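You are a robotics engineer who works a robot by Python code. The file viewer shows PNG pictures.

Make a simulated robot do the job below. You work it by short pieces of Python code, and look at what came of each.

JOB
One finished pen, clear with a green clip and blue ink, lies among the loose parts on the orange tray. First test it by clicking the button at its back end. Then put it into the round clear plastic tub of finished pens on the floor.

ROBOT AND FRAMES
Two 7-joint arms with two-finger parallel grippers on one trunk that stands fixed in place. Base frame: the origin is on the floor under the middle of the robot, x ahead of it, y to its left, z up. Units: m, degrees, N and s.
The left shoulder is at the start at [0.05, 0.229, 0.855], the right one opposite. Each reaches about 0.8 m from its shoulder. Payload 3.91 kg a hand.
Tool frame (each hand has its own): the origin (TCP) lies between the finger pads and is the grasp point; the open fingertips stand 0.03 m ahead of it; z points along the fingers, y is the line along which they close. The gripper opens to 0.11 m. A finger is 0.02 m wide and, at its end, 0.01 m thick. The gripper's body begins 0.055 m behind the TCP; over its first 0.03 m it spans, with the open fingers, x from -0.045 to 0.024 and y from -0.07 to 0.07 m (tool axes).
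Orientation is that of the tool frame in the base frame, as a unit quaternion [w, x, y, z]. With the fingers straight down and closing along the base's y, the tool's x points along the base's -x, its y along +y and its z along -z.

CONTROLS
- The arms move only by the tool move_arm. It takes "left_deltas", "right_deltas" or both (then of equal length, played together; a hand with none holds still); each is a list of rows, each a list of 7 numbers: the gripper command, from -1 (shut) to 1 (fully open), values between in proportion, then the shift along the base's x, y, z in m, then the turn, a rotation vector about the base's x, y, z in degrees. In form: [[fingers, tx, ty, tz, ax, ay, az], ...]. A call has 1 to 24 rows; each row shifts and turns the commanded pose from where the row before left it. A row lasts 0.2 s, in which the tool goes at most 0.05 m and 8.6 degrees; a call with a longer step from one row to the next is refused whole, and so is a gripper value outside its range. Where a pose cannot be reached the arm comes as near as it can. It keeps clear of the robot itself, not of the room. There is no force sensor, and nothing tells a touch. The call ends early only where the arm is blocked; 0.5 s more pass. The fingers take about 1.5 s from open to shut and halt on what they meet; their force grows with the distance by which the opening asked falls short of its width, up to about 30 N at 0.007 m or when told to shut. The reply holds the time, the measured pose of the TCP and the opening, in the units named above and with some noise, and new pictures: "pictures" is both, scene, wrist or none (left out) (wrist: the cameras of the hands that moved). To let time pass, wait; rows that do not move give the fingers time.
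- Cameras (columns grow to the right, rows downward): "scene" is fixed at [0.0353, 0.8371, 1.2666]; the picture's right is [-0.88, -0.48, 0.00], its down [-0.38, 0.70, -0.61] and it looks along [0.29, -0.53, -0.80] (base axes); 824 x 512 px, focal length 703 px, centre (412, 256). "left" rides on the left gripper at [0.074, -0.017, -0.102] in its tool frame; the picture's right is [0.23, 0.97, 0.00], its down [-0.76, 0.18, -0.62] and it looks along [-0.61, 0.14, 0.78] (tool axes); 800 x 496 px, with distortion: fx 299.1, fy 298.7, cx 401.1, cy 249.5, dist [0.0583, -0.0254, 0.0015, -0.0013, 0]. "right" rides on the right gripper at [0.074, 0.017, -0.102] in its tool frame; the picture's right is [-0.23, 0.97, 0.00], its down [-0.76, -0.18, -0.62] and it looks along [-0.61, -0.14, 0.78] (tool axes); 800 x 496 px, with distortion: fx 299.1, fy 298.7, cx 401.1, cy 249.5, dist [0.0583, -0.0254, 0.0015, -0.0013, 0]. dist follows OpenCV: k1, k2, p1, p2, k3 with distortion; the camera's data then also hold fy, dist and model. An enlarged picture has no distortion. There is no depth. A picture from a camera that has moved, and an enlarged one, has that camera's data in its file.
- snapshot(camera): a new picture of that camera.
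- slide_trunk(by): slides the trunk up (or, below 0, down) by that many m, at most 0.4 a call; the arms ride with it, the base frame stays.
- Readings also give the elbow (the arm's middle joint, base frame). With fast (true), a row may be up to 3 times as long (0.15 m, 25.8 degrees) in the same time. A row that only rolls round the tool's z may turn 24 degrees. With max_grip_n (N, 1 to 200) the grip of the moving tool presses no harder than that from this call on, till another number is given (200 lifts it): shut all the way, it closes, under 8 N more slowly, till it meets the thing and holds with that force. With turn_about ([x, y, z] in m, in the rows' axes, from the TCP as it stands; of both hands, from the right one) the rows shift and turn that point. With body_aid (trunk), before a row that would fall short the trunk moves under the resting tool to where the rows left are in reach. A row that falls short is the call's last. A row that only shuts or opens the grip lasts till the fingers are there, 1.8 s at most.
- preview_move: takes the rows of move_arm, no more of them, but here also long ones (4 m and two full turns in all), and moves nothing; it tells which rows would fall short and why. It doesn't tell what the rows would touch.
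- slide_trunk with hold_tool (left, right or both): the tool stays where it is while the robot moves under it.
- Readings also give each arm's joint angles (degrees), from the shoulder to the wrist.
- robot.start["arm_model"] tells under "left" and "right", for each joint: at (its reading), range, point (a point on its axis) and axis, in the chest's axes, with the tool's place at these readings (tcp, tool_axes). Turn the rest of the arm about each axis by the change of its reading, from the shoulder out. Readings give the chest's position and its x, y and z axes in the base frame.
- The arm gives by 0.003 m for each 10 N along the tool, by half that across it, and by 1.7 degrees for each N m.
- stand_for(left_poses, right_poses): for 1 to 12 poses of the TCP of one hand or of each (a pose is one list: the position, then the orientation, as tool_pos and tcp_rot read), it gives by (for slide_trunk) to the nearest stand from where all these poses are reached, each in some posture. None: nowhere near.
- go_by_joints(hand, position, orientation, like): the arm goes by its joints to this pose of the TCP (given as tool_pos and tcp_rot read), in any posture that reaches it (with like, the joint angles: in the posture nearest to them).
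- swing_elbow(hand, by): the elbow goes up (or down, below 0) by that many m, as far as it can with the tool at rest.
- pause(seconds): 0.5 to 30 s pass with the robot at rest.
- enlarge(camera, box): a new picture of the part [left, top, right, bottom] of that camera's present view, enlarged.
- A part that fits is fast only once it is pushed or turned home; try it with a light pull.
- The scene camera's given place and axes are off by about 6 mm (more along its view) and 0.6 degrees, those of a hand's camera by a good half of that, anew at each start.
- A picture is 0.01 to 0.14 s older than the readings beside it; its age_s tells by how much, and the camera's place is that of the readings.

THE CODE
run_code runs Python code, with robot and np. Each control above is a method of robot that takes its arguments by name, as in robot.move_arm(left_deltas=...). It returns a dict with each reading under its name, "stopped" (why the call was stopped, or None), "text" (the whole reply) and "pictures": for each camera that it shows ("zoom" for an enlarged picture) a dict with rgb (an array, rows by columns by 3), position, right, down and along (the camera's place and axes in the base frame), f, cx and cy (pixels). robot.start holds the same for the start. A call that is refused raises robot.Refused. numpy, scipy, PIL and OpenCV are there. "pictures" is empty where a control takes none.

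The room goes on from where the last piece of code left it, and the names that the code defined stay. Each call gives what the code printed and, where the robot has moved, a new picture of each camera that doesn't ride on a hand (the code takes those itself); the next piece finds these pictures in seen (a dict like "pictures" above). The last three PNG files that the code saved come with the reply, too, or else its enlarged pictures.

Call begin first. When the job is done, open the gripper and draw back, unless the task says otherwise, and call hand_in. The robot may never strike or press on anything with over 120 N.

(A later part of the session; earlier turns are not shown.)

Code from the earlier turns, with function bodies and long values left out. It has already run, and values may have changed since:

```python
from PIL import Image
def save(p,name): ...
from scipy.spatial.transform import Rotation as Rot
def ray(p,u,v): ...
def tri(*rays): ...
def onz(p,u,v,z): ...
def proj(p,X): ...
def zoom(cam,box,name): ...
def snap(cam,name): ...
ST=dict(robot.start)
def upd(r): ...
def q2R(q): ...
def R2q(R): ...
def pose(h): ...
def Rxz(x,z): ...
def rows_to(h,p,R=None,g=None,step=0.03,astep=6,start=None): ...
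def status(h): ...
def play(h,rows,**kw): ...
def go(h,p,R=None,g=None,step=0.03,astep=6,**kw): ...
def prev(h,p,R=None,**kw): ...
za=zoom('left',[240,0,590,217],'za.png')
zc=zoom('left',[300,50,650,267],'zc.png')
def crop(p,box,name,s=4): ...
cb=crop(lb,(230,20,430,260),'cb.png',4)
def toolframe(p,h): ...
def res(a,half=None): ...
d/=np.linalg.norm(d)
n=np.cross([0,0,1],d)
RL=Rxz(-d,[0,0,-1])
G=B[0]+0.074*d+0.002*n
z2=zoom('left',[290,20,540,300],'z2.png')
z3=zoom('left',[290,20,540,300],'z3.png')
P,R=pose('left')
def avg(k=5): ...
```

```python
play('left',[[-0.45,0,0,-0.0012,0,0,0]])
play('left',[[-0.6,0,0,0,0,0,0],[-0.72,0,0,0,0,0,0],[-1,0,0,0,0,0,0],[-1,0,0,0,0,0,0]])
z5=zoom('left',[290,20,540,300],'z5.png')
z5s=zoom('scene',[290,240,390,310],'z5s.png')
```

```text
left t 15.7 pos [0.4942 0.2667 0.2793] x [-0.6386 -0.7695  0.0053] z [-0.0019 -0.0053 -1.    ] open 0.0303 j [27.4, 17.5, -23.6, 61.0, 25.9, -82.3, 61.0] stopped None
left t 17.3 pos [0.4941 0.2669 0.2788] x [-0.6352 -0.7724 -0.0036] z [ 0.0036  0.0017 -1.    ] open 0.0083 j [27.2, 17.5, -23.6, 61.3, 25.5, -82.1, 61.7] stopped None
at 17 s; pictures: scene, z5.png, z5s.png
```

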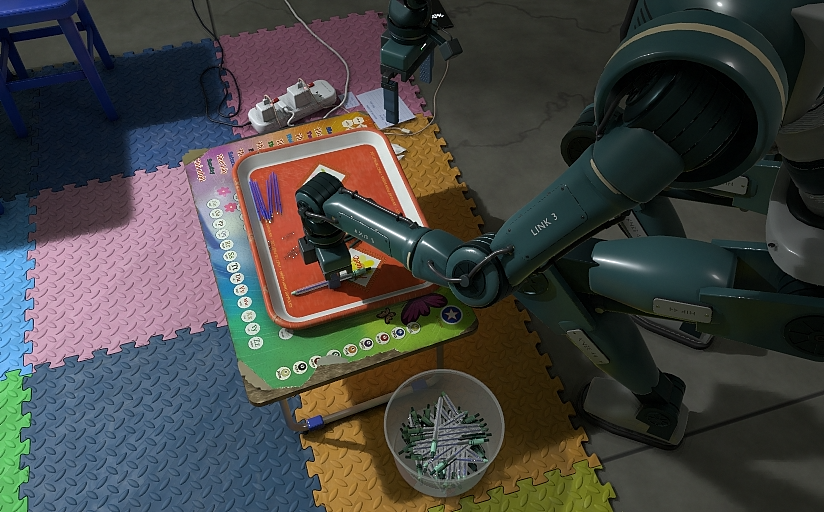

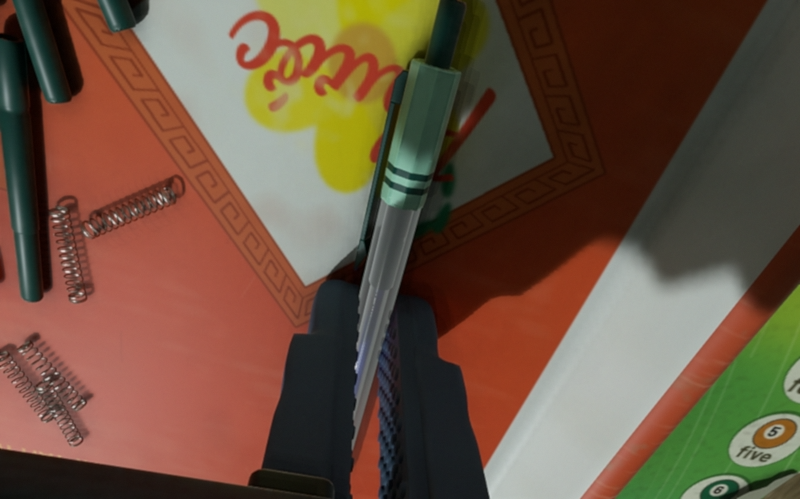

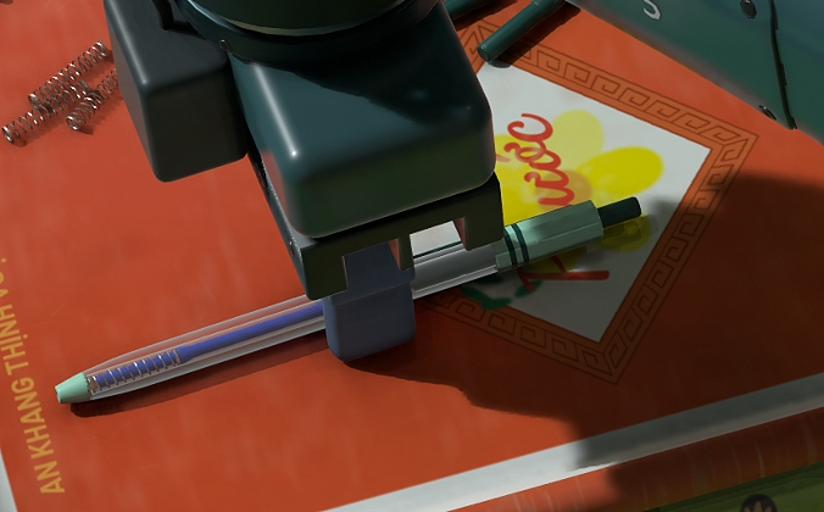

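```python
play('left',[[-1,0,0,0.005,0,0,0]]*2+[[-1,0,0,0.01,0,0,0]]*4)
z6=zoom('left',[290,0,540,280],'z6.png')
z6s=zoom('scene',[270,210,400,310],'z6s.png')
```

```text
left t 18.9 pos [0.4937 0.2682 0.3306] x [-0.6352 -0.7724 -0.0036] z [ 0.0036  0.0017 -1.    ] open 0.0083 j [26.5, 19.9, -22.0, 72.2, 26.6, -91.4, 63.9] stopped None
at 19 s; pictures: scene, z6.png, z6s.png
```

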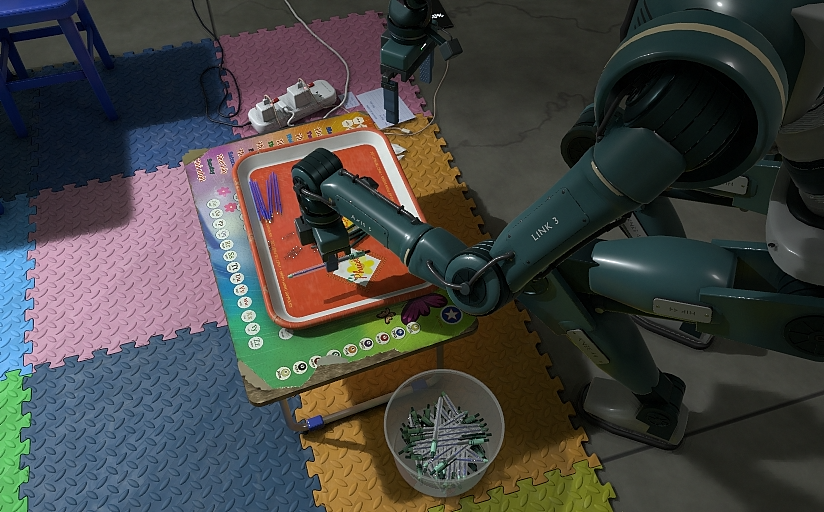

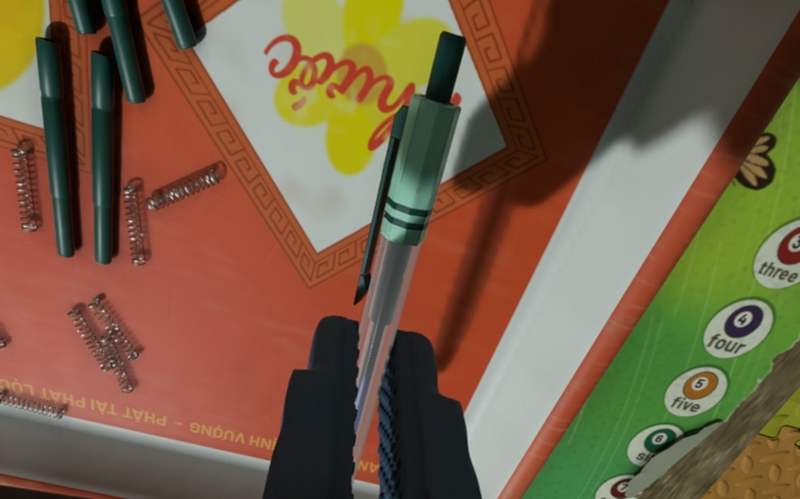

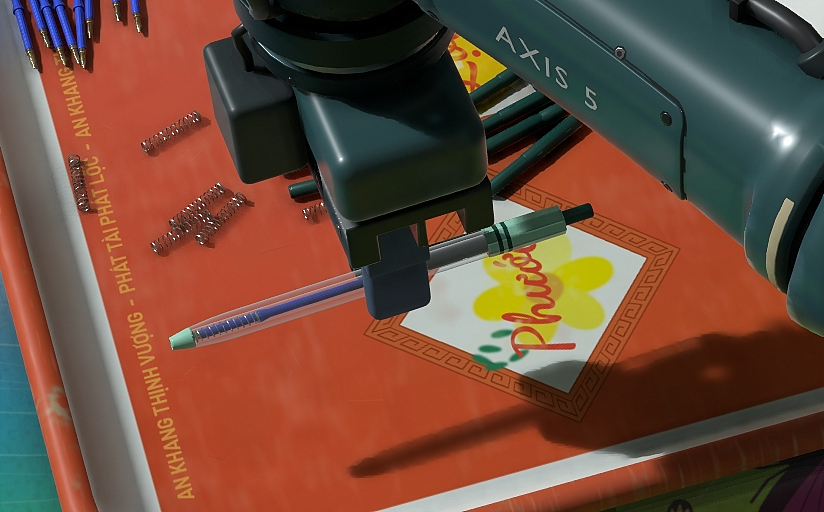

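```python
play('left',[[-1,0,0,0.02,0,0,0]]*4)
PL,RLm=pose('left')
Bw=PL+RLm.apply([0.074,0,0.025]);print(Bw)
print(robot.pause(seconds=0.5)['text'])
for name,x in(('n',n),('-n',-n),('up',[0,0,1]),('down',[0,0,-1])):
    RR=Rxz(x,d)
    print(name); prev('right',Bw-d*0.11+[0,0,0.03],RR)
```

```text
left t 20.1 pos [0.4934 0.2692 0.4109] x [-0.6352 -0.7724 -0.0036] z [ 0.0036  0.0017 -1.    ] open 0.0083 j [29.1, 23.0, -20.6, 83.7, 30.2, -103.9, 67.3] stopped None
[0.4465 0.2121 0.3856]
time: 20.6
left_tool_pos: [0.4935, 0.269, 0.411]
left_tcp_rot: [0.002, -0.427, 0.904, 0.0]
left_opening: 0.0083
left_joint angles: [29.1, 23.0, -20.6, 83.6, 30.2, -103.9, 67.3]
left_elbow: [0.2084, 0.3443, 0.5429]
right_tool_pos: [0.4797, 0.0071, 0.4997]
right_tcp_rot: [-0.001, 0.0, 1.0, 0.001]
right_opening: 0.1098
right_joint angles: [71.0, 9.6, -80.8, 77.7, -109.6, 91.6, -113.7]
right_elbow: [0.3446, -0.2631, 0.6869]
trunk travel left (down, up): [-0.005, 0.498]
chest position: [0.0012, -0.0004, 0.7855]
chest axes: [[1.0, 0.0, 0.0], [0.0, 1.0, 0.0], [0.0, 0.0, 1.0]]
n
right hand would fall short: row 9, 10, 11, 12 (row 9: the arm would meet the robot's body; short by 0.009 m and 5.0 degrees; no clear posture reaches the last pose from here; it does with the tool turned by [-16.0, 14.0, 21.0] degrees about the base axes; with body_aid the robot looks for a place from which the rows are in reach)
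-n
right hand would fall short: row 10, 11, 12, 13, 14, 15, 16, 17, 18 (row 10: the arm would meet the robot's body; short by 0.006 m and 5.0 degrees; no clear posture reaches the last pose from here; it does with the tool turned by [-16.0, 14.0, 21.0] degrees about the base axes; with body_aid the robot looks for a place from which the rows are in reach)
up
right hand would fall short: row 15, 16, 17, 18 (row 15: the arm would meet the robot's body; short by 0.003 m and 3.0 degrees; no clear posture reaches the last pose from here; it does with the tool turned by [0.0, 0.0, 30.0] degrees about the base axes; with body_aid the robot looks for a place from which the rows are in reach)
down
right hand would fall short: row 7, 8, 9, 10, 11, 12 (row 7: joint 5 at its end (1 is at the shoulder); short by 0.014 m and 8.0 degrees; no clear posture reaches the last pose from here; it does with the tool turned by [0.0, 0.0, 30.0] degrees about the base axes; with body_aid the robot looks for a place from which the rows are in reach)
at 21 s; pictures: scene
```

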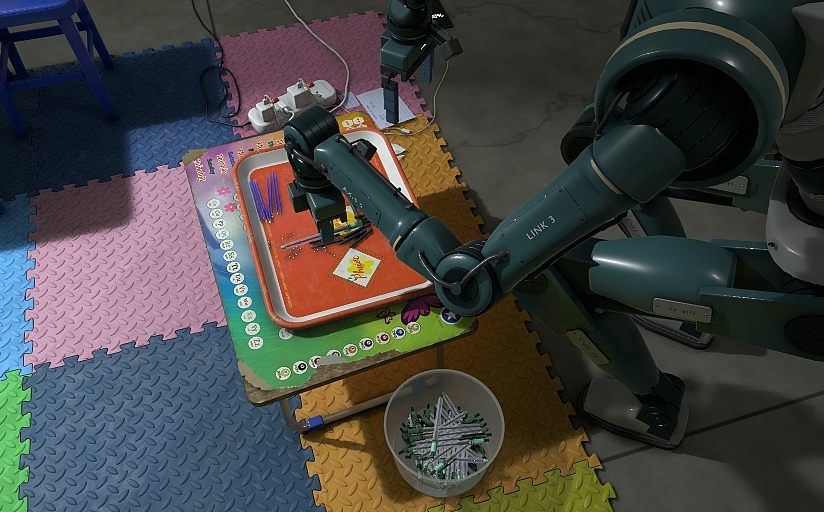

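```python
for yaw,PLt in((80,[0.46,0.25,0.42]),(90,[0.44,0.25,0.43])):
    d2=np.array([np.cos(np.radians(yaw)),np.sin(np.radians(yaw)),0]);n2=np.cross([0,0,1],d2)
    RL2=Rxz(-d2,[0,0,-1])
    print('yaw',yaw); prev('left',PLt,RL2)
    Bw=np.array(PLt)+RL2.apply([0.074,0,0.025])
    for name,x in(('n',n2),('-n',-n2),('up',[0,0,1])):
        RR=Rxz(x,d2)
        print(name); prev('right',Bw-d2*0.11,RR); prev('right',Bw-d2*0.015,RR)
```

```text
yaw 80
every row is in reach
n
right hand would fall short: row 10, 11 (row 10: the arm would meet the robot's body; short by 0.01 m and 7.0 degrees; another posture of the arm reaches the last pose; with body_aid the robot looks for a place from which the rows are in reach)
right hand would fall short: row 9, 10, 11 (row 9: the arm would meet the robot's body; short by 0.004 m and 2.0 degrees; another posture of the arm reaches the last pose; with body_aid the robot looks for a place from which the rows are in reach)
-n
right hand would fall short: row 10, 11, 12, 13, 14, 15, 16, 17, 18, 19, 20, 21 (row 10: joint 3, 5 at its end (1 is at the shoulder); short by 0.006 m and 8.0 degrees; another posture of the arm reaches the last pose; with body_aid the robot looks for a place from which the rows are in reach)
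right hand would fall short: row 11, 12, 13, 14, 15, 16, 17, 18, 19, 20, 21 (row 11: joint 3, 5 at its end (1 is at the shoulder); short by 0.008 m and 8.0 degrees; another posture of the arm reaches the last pose; with body_aid the robot looks for a place from which the rows are in reach)
up
every row is in reach
right hand would fall short: row 15 (row 15: the arm would meet the robot's body; short by 0.012 m and 8.0 degrees; another posture of the arm reaches the last pose; with body_aid the robot looks for a place from which the rows are in reach)
yaw 90
every row is in reach
n
right hand would fall short: row 10, 11 (row 10: joint 7 at its end (1 is at the shoulder); short by 0.01 m and 8.0 degrees; another posture of the arm reaches the last pose; with body_aid the robot looks for a place from which the rows are in reach)
right hand would fall short: row 9, 10, 11 (row 9: the arm would meet the robot's body; short by 0.008 m and 4.0 degrees; another posture of the arm reaches the last pose; with body_aid the robot looks for a place from which the rows are in reach)
-n
right hand would fall short: row 10, 11, 12, 13 (row 10: the arm is stretched; short by 0.004 m and 5.0 degrees; another posture of the arm reaches the last pose; with body_aid the robot looks for a place from which the rows are in reach)
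right hand would fall short: row 8, 9, 10, 11, 12, 13, 14, 15, 16, 17, 18, 20 (row 8: the arm is stretched; short by 0.004 m and 3.0 degrees; another posture of the arm reaches the last pose; with body_aid the robot looks for a place from which the rows are in reach)
up
every row is in reach
right hand would fall short: row 15 (row 15: the arm would meet the robot's body; short by 0.006 m and 4.0 degrees; another posture of the arm reaches the last pose; with body_aid the robot looks for a place from which the rows are in reach)
at 21 s; pictures: scene
```

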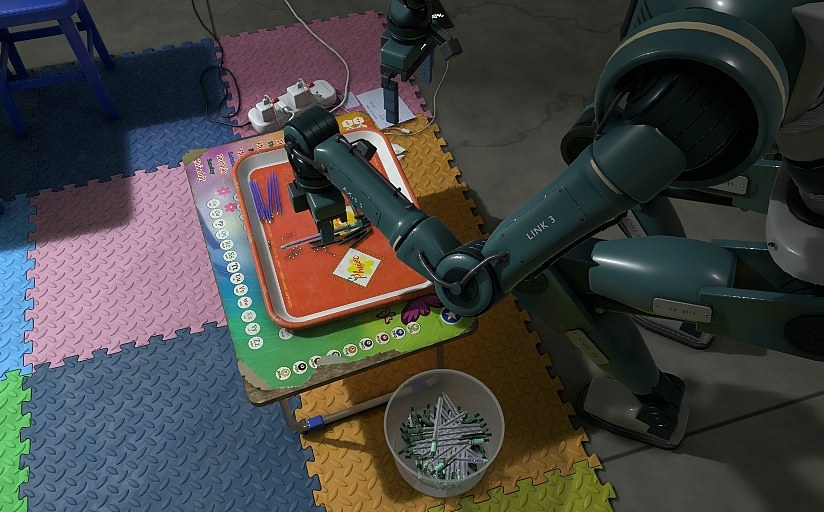

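```python
yaw=80
d2=np.array([np.cos(np.radians(yaw)),np.sin(np.radians(yaw)),0]);n2=np.cross([0,0,1],d2)
RL2=Rxz(-d2,[0,0,-1])
go('left',[0.47,0.27,0.43],RL2,step=0.015,astep=5)
play('right',[[-1,0,0,0,0,0,0]])
PL,RLm=pose('left')
Bw=PL+RLm.apply([0.074,0,0.025]);print(Bw)
for name,x in(('n',n2),('up+n',n2+[0,0,1]),('up',[0,0,1])):
    RR=Rxz(x,d2)
    print(name); prev('right',Bw-d2*0.11,RR); prev('right',Bw-d2*0.015,RR)
```

```text
left t 22.1 pos [0.47   0.2677 0.4301] x [-0.176  -0.9844 -0.    ] z [ 0.  0. -1.] open 0.0083 j [24.6, 19.1, -12.6, 91.7, 24.1, -111.5, 93.4] stopped None
right t 23.9 pos [0.4797 0.007  0.4996] x [-1.    -0.     0.002] z [-0.002  0.002 -1.   ] open 0.0001 j [71.0, 9.6, -80.8, 77.7, -109.6, 91.5, -113.7] stopped None
[0.4569 0.1948 0.4051]
n
right hand would fall short: row 10, 11 (row 10: the arm would meet the robot's body; short by 0.009 m and 6.0 degrees; another posture of the arm reaches the last pose; with body_aid the robot looks for a place from which the rows are in reach)
right hand would fall short: row 10, 11 (row 10: joint 7 at its end (1 is at the shoulder); short by 0.018 m and 8.0 degrees; another posture of the arm reaches the last pose; with body_aid the robot looks for a place from which the rows are in reach)
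up+n
every row is in reach
right hand would fall short: row 12, 13 (row 12: the arm would meet the robot's body; short by 0.008 m and 4.0 degrees; another posture of the arm reaches the last pose; with body_aid the robot looks for a place from which the rows are in reach)
up
every row is in reach
right hand would fall short: row 15 (row 15: the arm would meet the robot's body; short by 0.013 m and 8.0 degrees; another posture of the arm reaches the last pose; with body_aid the robot looks for a place from which the rows are in reach)
at 24 s; pictures: scene
```

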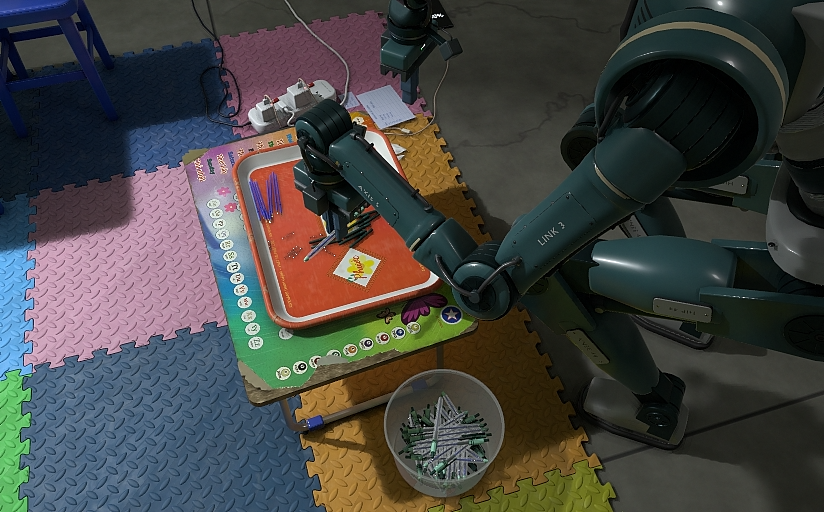

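```python
RR=Rxz([0,0,1],d2)
go('right',Bw-d2*0.11,RR,step=0.03,astep=6)
print(ST['right_elbow'])
r1=snap('right','r1.png'); l7=snap('left','l7.png')
for name,x in(('n',n2),('up+n',n2+[0,0,1]),('up',[0,0,1])):
    print(name); prev('right',Bw-d2*0.015,Rxz(x,d2))
```

```text
right t 29.2 pos [0.4394 0.0857 0.405 ] x [0.0062 0.0015 1.    ] z [ 0.1793  0.9838 -0.0025] open 0.0001 j [22.5, 10.9, -49.7, 65.7, -48.0, 43.3, -112.8] stopped None
[0.1792, -0.2752, 0.5025]
n
right hand would fall short: row 6, 7, 8, 9, 10, 11 (row 6: the arm would meet the robot's body; short by 0.008 m and 8.0 degrees; another posture of the arm reaches the last pose; with body_aid the robot looks for a place from which the rows are in reach)
up+n
right hand would fall short: row 5, 6 (row 5: the arm would meet the robot's body; short by 0.016 m and 8.0 degrees; another posture of the arm reaches the last pose; with body_aid the robot looks for a place from which the rows are in reach)
up
every row is in reach
at 29 s; pictures: scene, r1.png, l7.png
```

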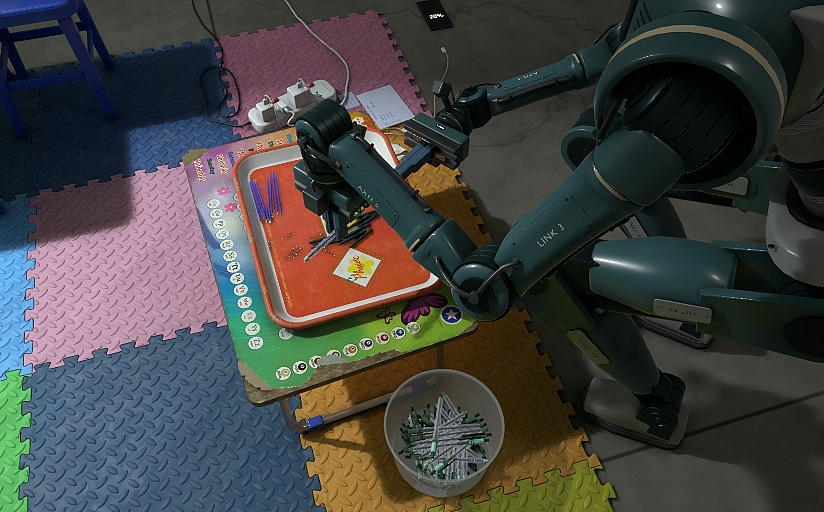

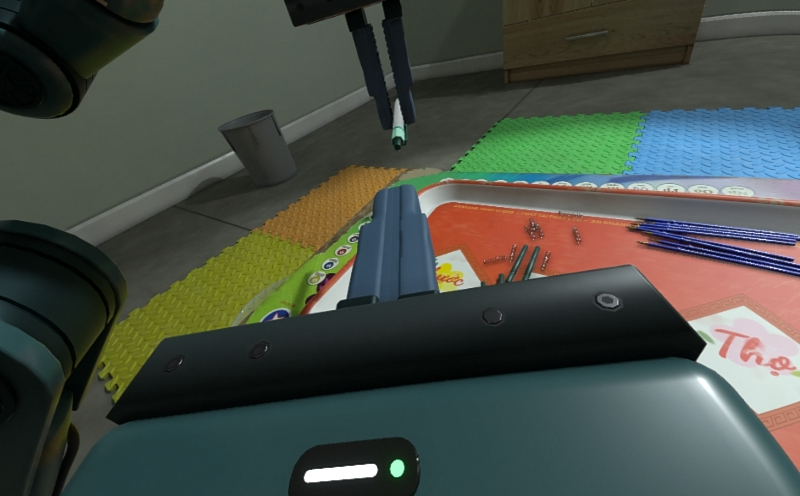

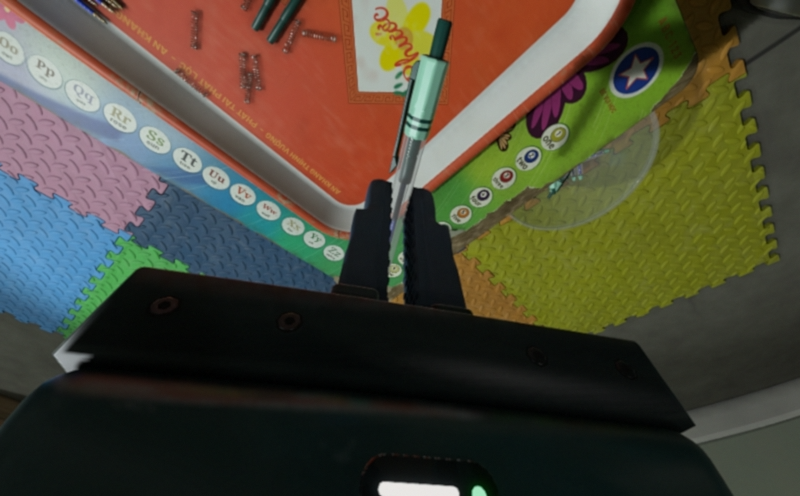

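```python
zr1=zoom('right',[340,110,460,230],'zr1.png')
go('right',Bw-d2*0.05,RR,step=0.015)
zr2=zoom('right',[330,90,470,230],'zr2.png')
zl2=zoom('left',[370,0,510,110],'zl2.png')
```

```text
right t 31.7 pos [0.4485 0.1454 0.4041] x [-0.0051 -0.0006  1.    ] z [0.1684 0.9857 0.0014] open 0.0001 j [41.8, 7.3, -85.8, 54.6, 5.2, 36.3, -142.2] stopped None
at 32 s; pictures: scene, zr1.png, zr2.png, zl2.png
```

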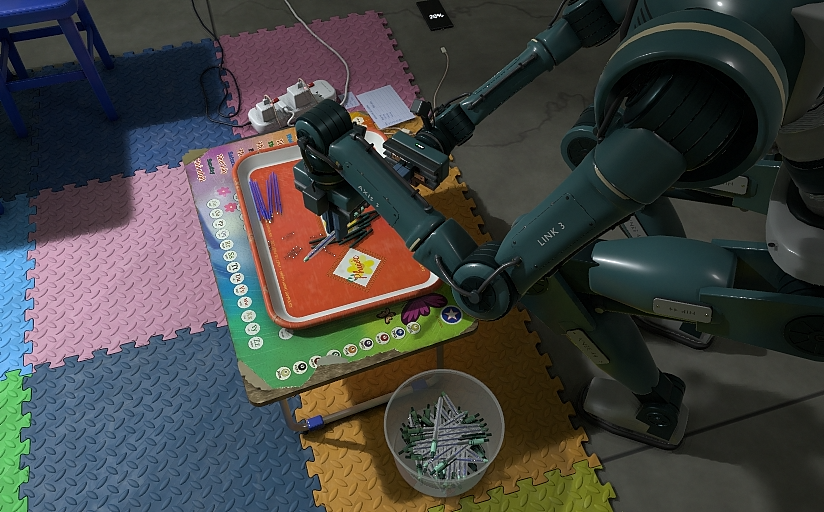

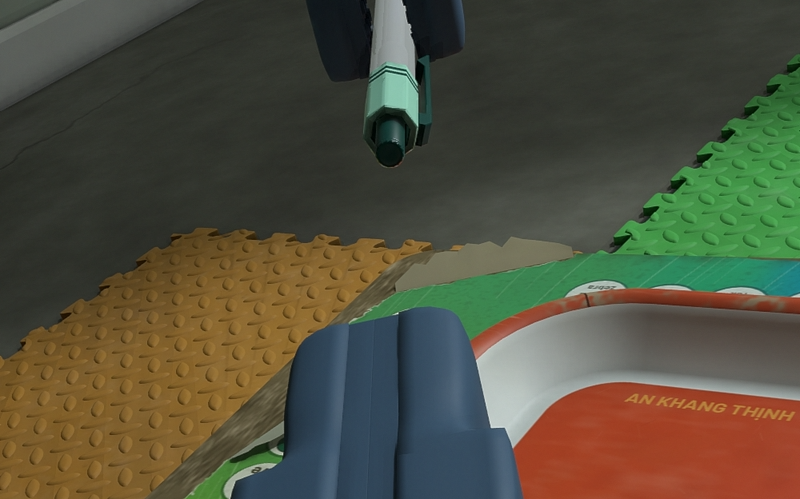

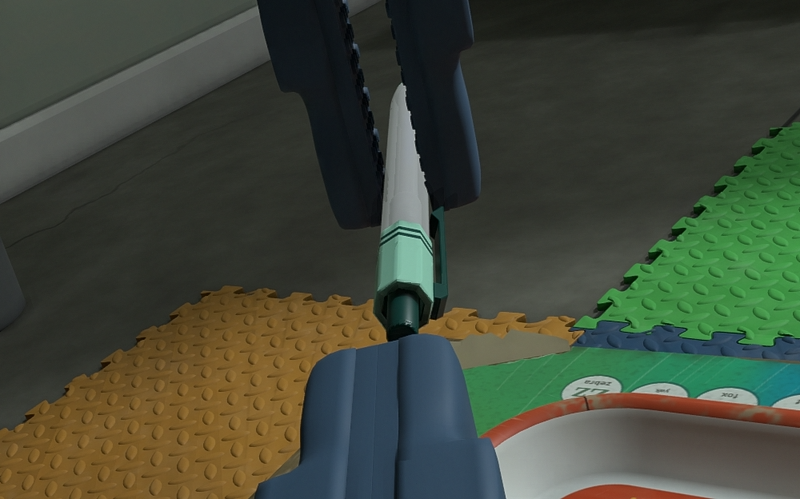

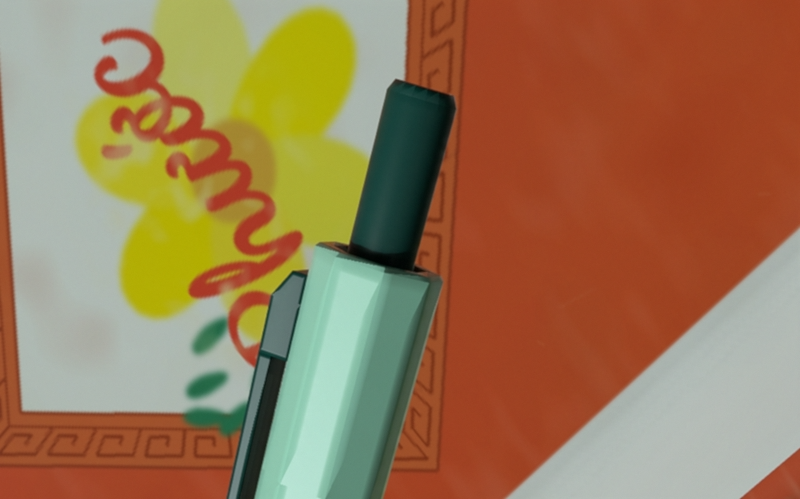

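```python
PR,RRm=pose('right');PL,RLm=pose('left')
b=tri(ray(zr1,390,153),ray(zr2,403,335),ray(zl2,423,86));print(b, RRm.inv().apply(b[0]-PR), RLm.inv().apply(b[0]-PL))
b2=tri(ray(zr1,390,153),ray(zr2,403,335));print(b2, RRm.inv().apply(b2[0]-PR))
print('button out',onz(zl2,423,86,b[0][2])-onz(zl2,381,261,b[0][2]+0.002))
t=toolframe(zr2,'right')
for x in(0.01,0):print(proj(t,[x,0,0.03]))
for z in (0.03,0.04,0.05,0.06):print(z,proj(t,[0,0,z]))
```

```text
(array([0.4575, 0.1952, 0.4059]), [0.0006634155376536844, 0.0020491445038449876, 0.002652443587632289]) [0.0018 0.0005 0.0506] [ 0.0737 -0.0006  0.024 ]
(array([0.4565, 0.1987, 0.4047]), [0.0007201043543222626, 0.000720104354322206]) [ 0.0005 -0.0011  0.0539]
button out [-0.0019 -0.0104 -0.002 ]
[400.8538 350.2562]
[417.2037 413.8968]
0.03 [417.2037 413.8968]
0.04 [416.4824 379.1968]
0.05 [415.8292 347.7734]
0.06 [415.2349 319.1834]
at 32 s; pictures: none, as the robot has not moved
```

```python
def push(dist,k=1):
    v=d2*dist/k
    return play('right',[[-1,float(v[0]),float(v[1]),0,0,0,0]]*k)
push(0.017,4)
zr3=zoom('right',[330,110,470,230],'zr3.png')
zl3=zoom('left',[370,0,510,110],'zl3.png')
zt3=zoom('scene',[290,225,350,275],'zt3.png')
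```

```text
right t 33.2 pos [0.4509 0.1628 0.4051] x [-0.0072 -0.0024  1.    ] z [0.1684 0.9857 0.0036] open 0.0001 j [45.3, 4.1, -92.6, 51.2, 15.9, 37.0, -147.2] stopped None
at 33 s; pictures: scene, zr3.png, zl3.png, zt3.png
```

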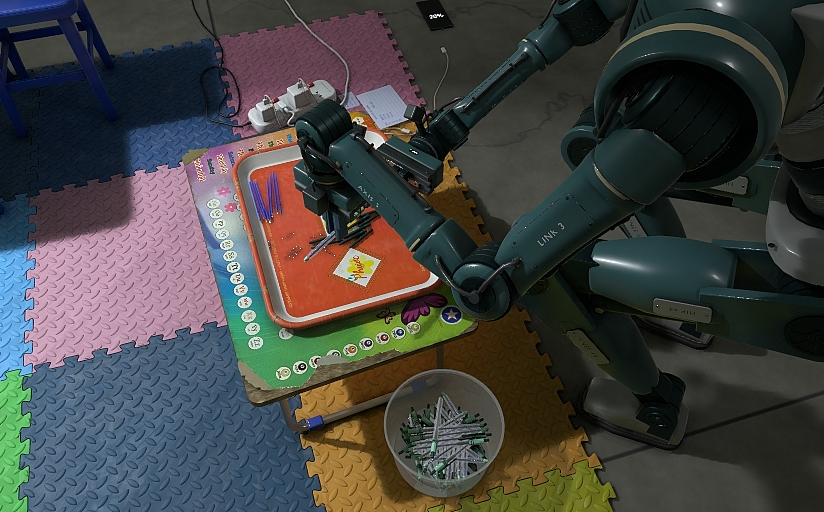

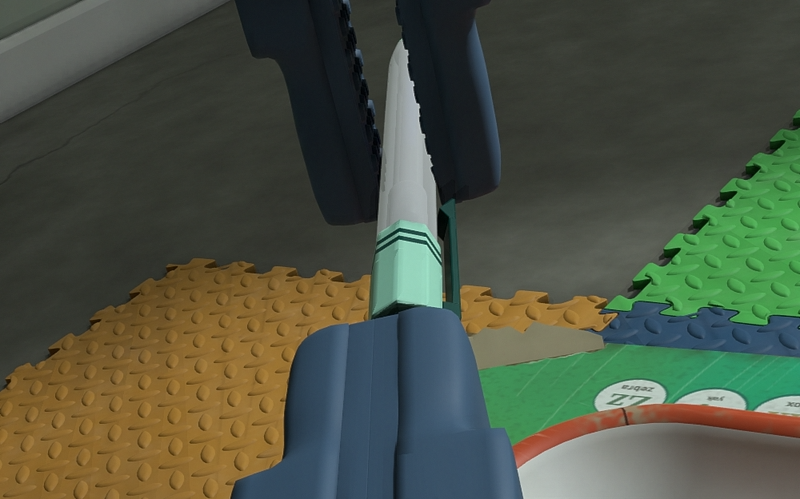

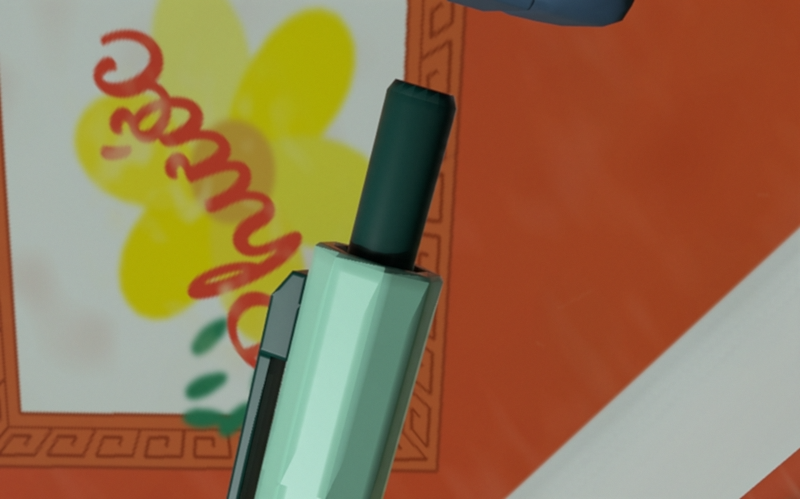

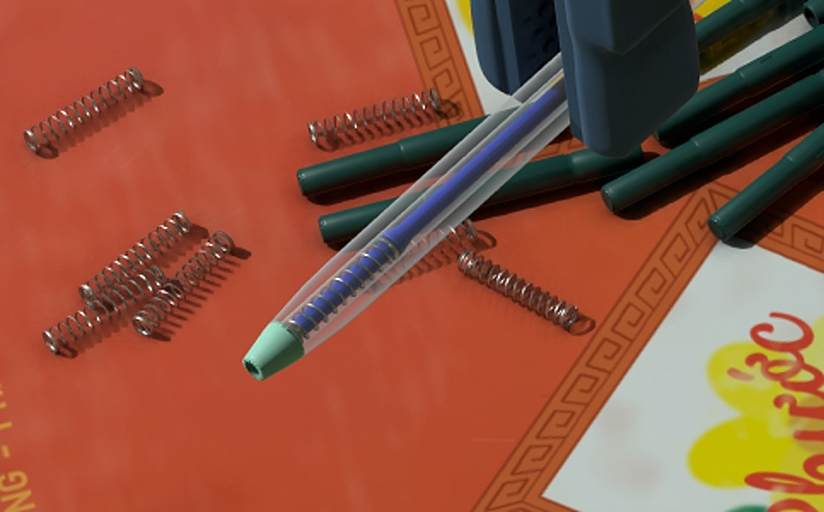

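```python
v=-0.0015*n2+0.002*d2
play('right',[[-1,float(v[0]),float(v[1]),0,0,0,0]])
push(0.003,2)
a=zoom('left',[370,0,510,110],'a.png')
push(0.004,3)
b_=zoom('left',[370,0,510,110],'b.png')
c_=zoom('scene',[290,225,350,275],'c.png')
```

```text
right t 33.8 pos [0.4514 0.1644 0.4033] x [-0.0051 -0.0006  1.    ] z [0.1684 0.9857 0.0014] open 0.0001 j [46.6, 3.4, -95.3, 50.3, 19.9, 37.7, -149.0] stopped None
right t 34.4 pos [0.4526 0.1678 0.4051] x [-0.0051 -0.0006  1.    ] z [0.1684 0.9857 0.0014] open 0.0001 j [46.7, 2.7, -95.2, 49.6, 19.8, 37.7, -148.7] stopped None
right t 35.5 pos [0.4542 0.1714 0.4048] x [-0.0071 -0.0004  1.    ] z [0.1664 0.9861 0.0016] open 0.0001 j [46.8, 2.2, -95.2, 49.0, 19.7, 37.8, -148.4] stopped None
at 35 s; pictures: scene, a.png, b.png, c.png
```

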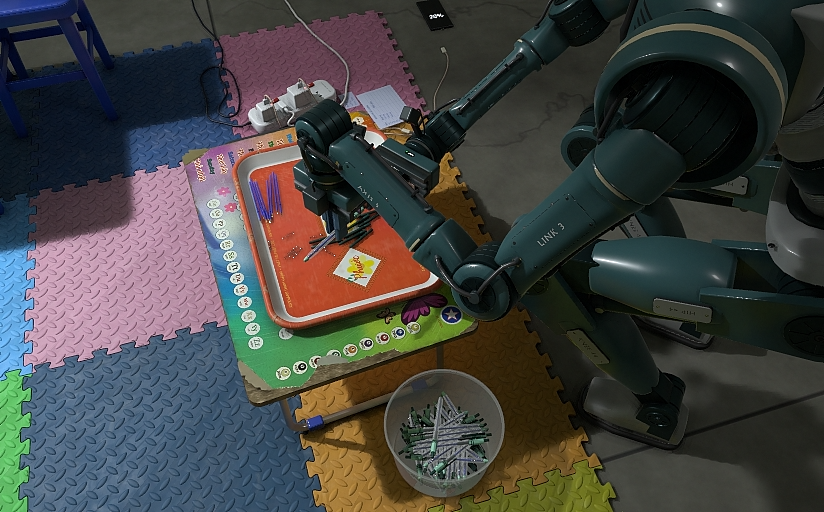

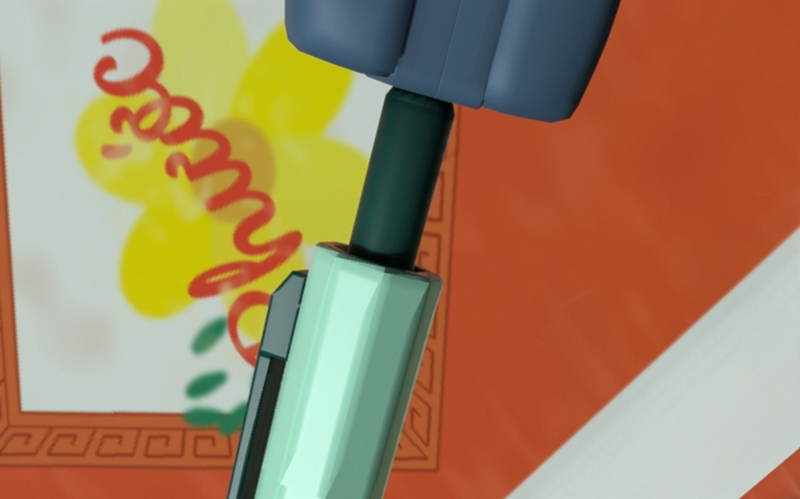

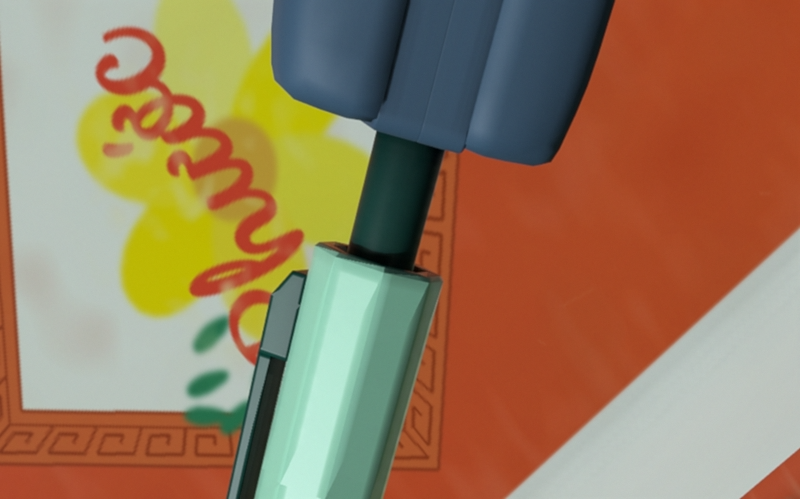

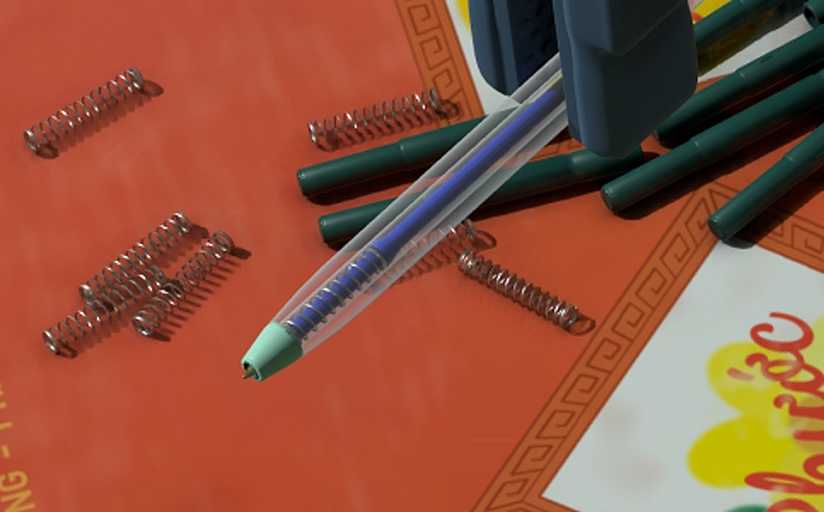

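```python
def look():
    a=robot.enlarge(camera='left',box=[370,0,510,110])['pictures']['zoom']['rgb']
    c=robot.enlarge(camera='scene',box=[290,225,350,275])['pictures']['zoom']['rgb']
    return np.vstack([a[50:400,200:600],c[170:450,150:550]])
ims=[look()]
for i in range(2):
    push(0.0015,1); ims.append(look())
Image.fromarray(np.hstack(ims)).save('seq.png')
```

```text
right t 35.9 pos [0.4541 0.1729 0.4055] x [-0.006   0.0005  1.    ] z [0.1734 0.9849 0.0005] open 0.0001 j [46.7, 1.8, -95.2, 48.6, 19.6, 37.8, -148.4] stopped None
right t 36.6 pos [0.4541 0.173  0.4052] x [-0.0061 -0.0015  1.    ] z [0.1675 0.9859 0.0025] open 0.0001 j [47.7, 1.4, -97.6, 48.0, 23.2, 38.4, -150.0] stopped None
at 37 s; pictures: scene, seq.png
```

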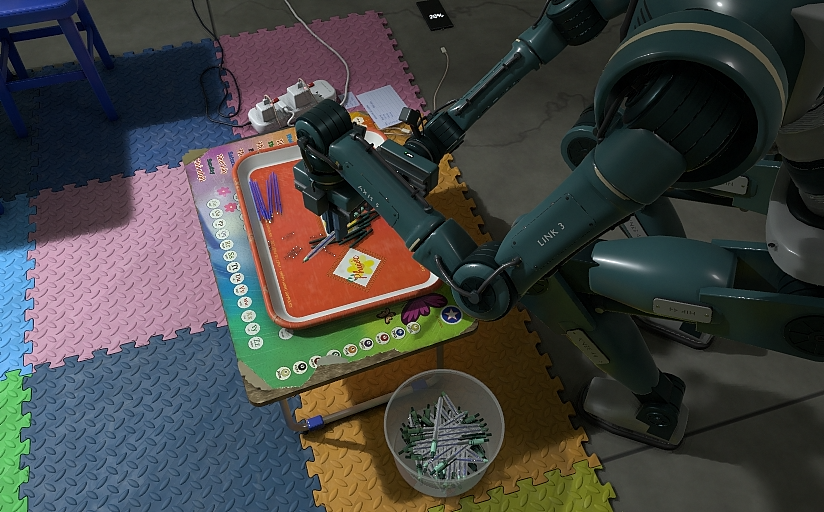

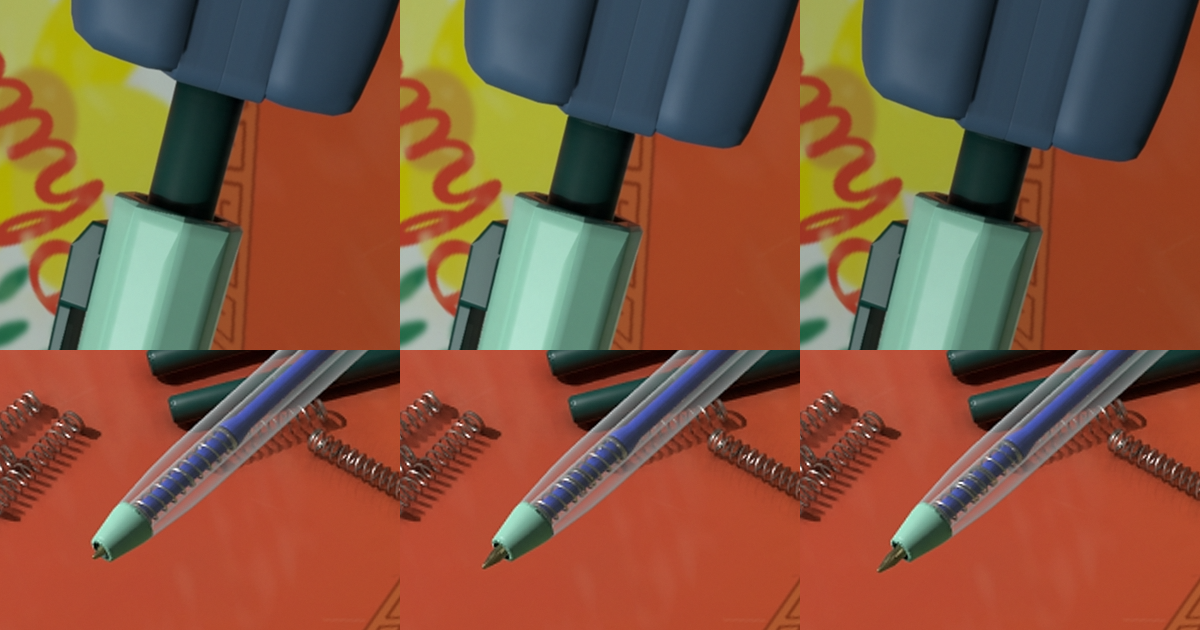

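```python
ims=[ims[-1]]
for i in range(2):
    push(0.001,1); ims.append(look())
Image.fromarray(np.hstack(ims)).save('seq.png')
status('left')
```

```text
right t 37.1 pos [0.4542 0.1753 0.4048] x [-0.0062 -0.0015  1.    ] z [0.1714 0.9852 0.0025] open 0.0001 j [47.7, 1.2, -97.6, 47.8, 23.2, 38.4, -149.9] stopped None
right t 37.4 pos [0.4542 0.1754 0.4048] x [-0.0062 -0.0015  1.    ] z [0.1714 0.9852 0.0025] open 0.0001 j [47.7, 1.2, -97.5, 47.8, 23.2, 38.3, -150.0] stopped None
left t 37.4 pos [0.4698 0.2681 0.4298] x [-0.176  -0.9844 -0.    ] z [ 0.  0. -1.] open 0.0083 j [24.7, 19.2, -12.7, 91.8, 24.2, -111.7, 93.3] stopped None
at 37 s; pictures: scene, seq.png
```

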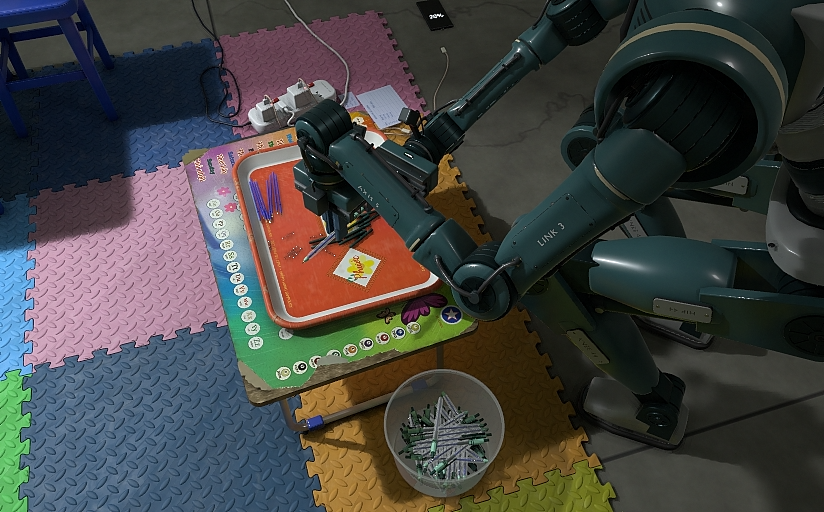

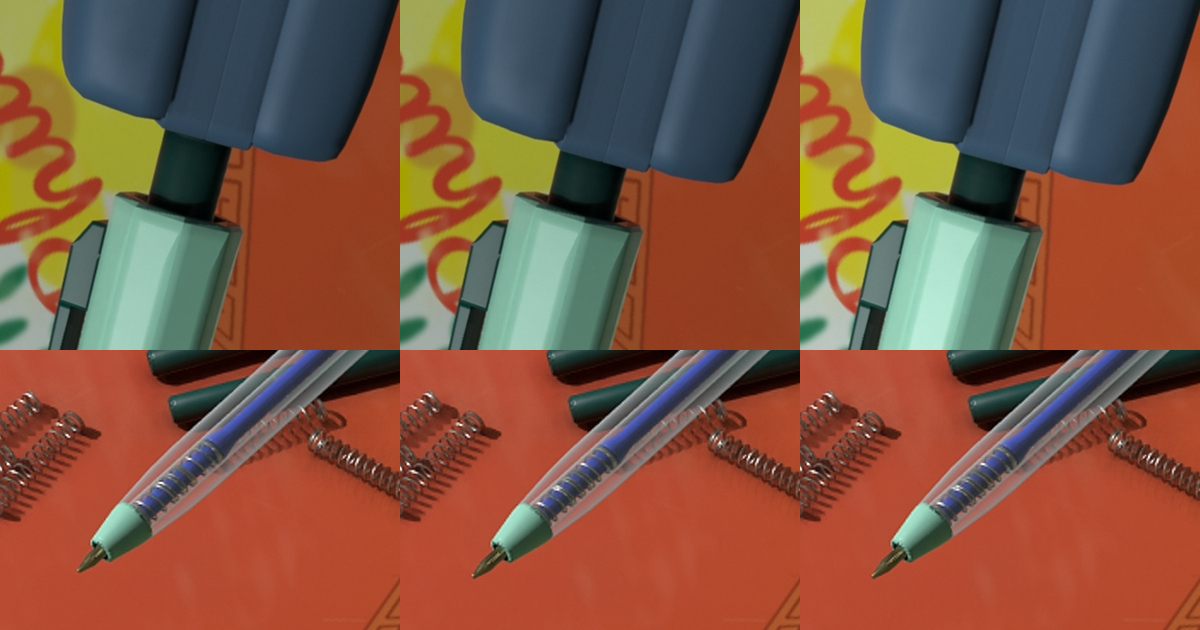

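```python
ims=[ims[-1]]
push(0.001,1); ims.append(look())
upd(robot.pause(seconds=0.5)); ims.append(look())
Image.fromarray(np.hstack(ims)).save('seq.png')
status('left')
```

```text
right t 38.0 pos [0.4538 0.176  0.4054] x [-0.0062 -0.0015  1.    ] z [0.1714 0.9852 0.0025] open 0.0001 j [47.6, 0.9, -97.5, 47.5, 23.1, 38.3, -149.9] stopped None
left t 38.5 pos [0.4699 0.2667 0.4288] x [-0.1788 -0.9839 -0.0028] z [ 0.0003  0.0028 -1.    ] open 0.0083 j [24.7, 19.2, -12.7, 91.8, 24.2, -111.7, 93.2] stopped None
at 39 s; pictures: scene, seq.png
```

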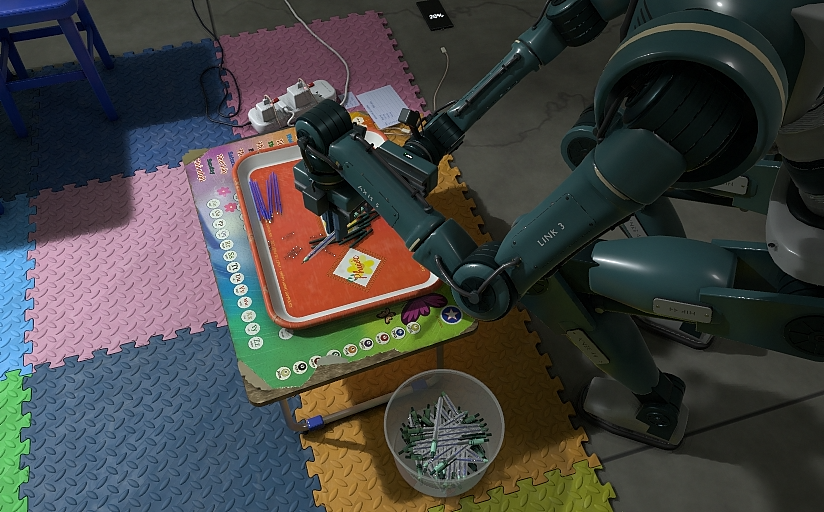

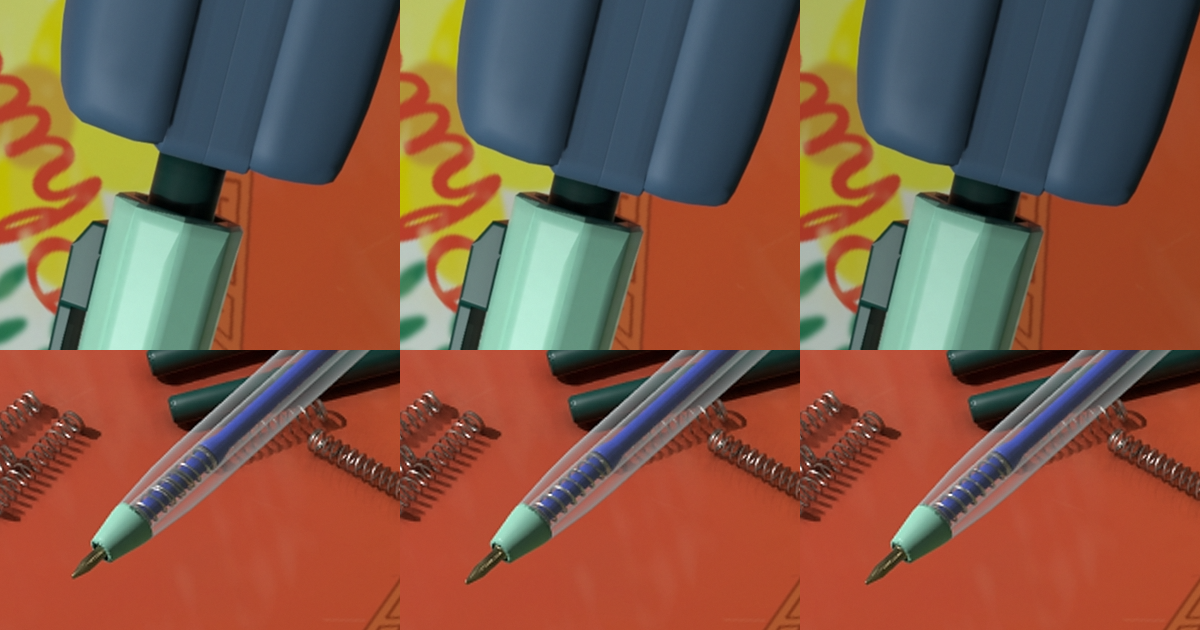

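```python
ims=[ims[-1]]
push(0.001,1); upd(robot.pause(seconds=0.5)); ims.append(look())
push(0.001,1); upd(robot.pause(seconds=0.5)); ims.append(look())
Image.fromarray(np.hstack(ims)).save('seq.png')
status('left')
```

```text
right t 39.0 pos [0.4541 0.1763 0.4052] x [-0.0042 -0.0017  1.    ] z [0.1694 0.9855 0.0023] open 0.0001 j [47.6, 0.7, -97.5, 47.2, 23.1, 38.5, -149.8] stopped None
right t 39.9 pos [0.4541 0.1777 0.4046] x [-0.0052 -0.0026  1.    ] z [0.1703 0.9854 0.0034] open 0.0001 j [47.6, 0.5, -97.5, 47.0, 23.0, 38.6, -149.8] stopped None
left t 40.4 pos [0.4697 0.2687 0.4289] x [-0.1748 -0.9846 -0.0059] z [ 0.0033  0.0054 -1.    ] open 0.0083 j [24.7, 19.2, -12.7, 91.8, 24.0, -111.6, 93.3] stopped None
at 40 s; pictures: scene, seq.png
```

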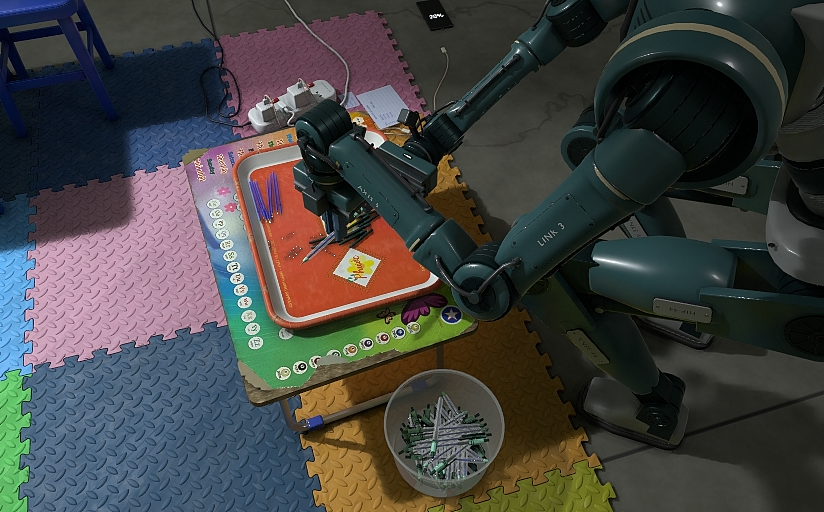

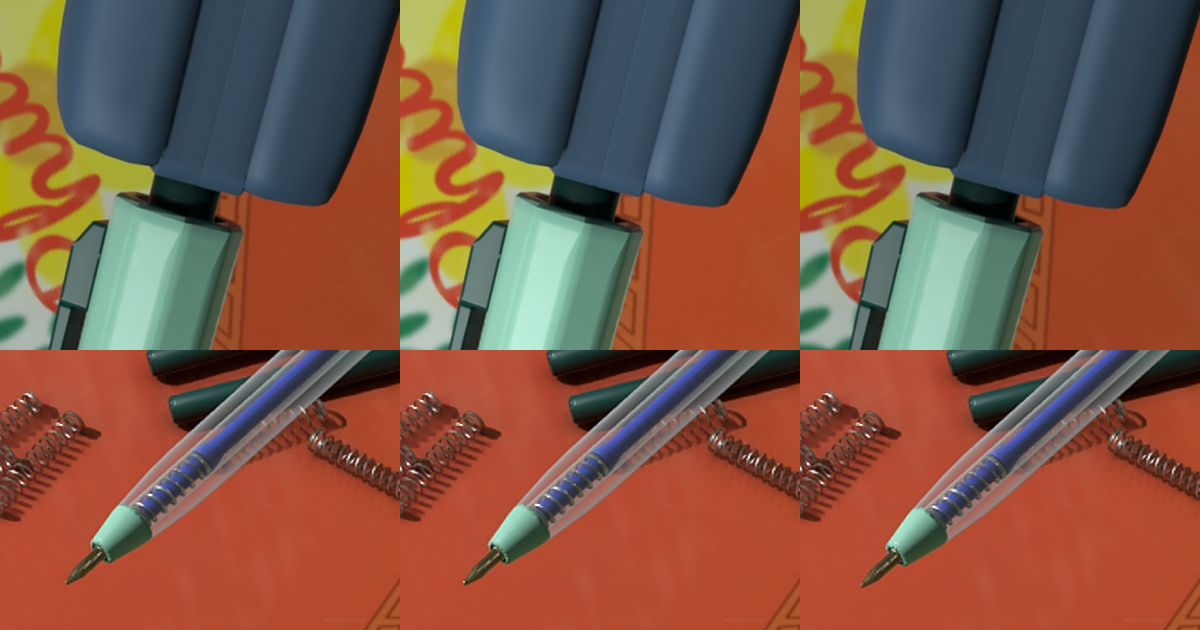

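```python
push(-0.015,5)
push(-0.03,3)
upd(robot.pause(seconds=1))
a=zoom('left',[370,0,510,110],'a.png')
c_=zoom('scene',[290,225,350,275],'c.png')
status('left')
```

```text
right t 41.9 pos [0.4529 0.1639 0.4052] x [-0.0062 -0.0015  1.    ] z [0.1714 0.9852 0.0025] open 0.0001 j [48.3, 3.1, -99.0, 50.1, 25.5, 38.6, -151.4] stopped None
right t 42.9 pos [0.4481 0.1361 0.4063] x [-0.0071 -0.0004  1.    ] z [0.1664 0.9861 0.0016] open 0.0001 j [48.0, 8.9, -98.3, 56.5, 24.7, 37.9, -152.1] stopped None
left t 43.9 pos [0.4705 0.2676 0.4302] x [-0.1776 -0.9841 -0.    ] z [ 0.  0. -1.] open 0.0083 j [24.6, 19.1, -12.7, 91.8, 24.2, -111.6, 93.3] stopped None
at 44 s; pictures: scene, a.png, c.png
```

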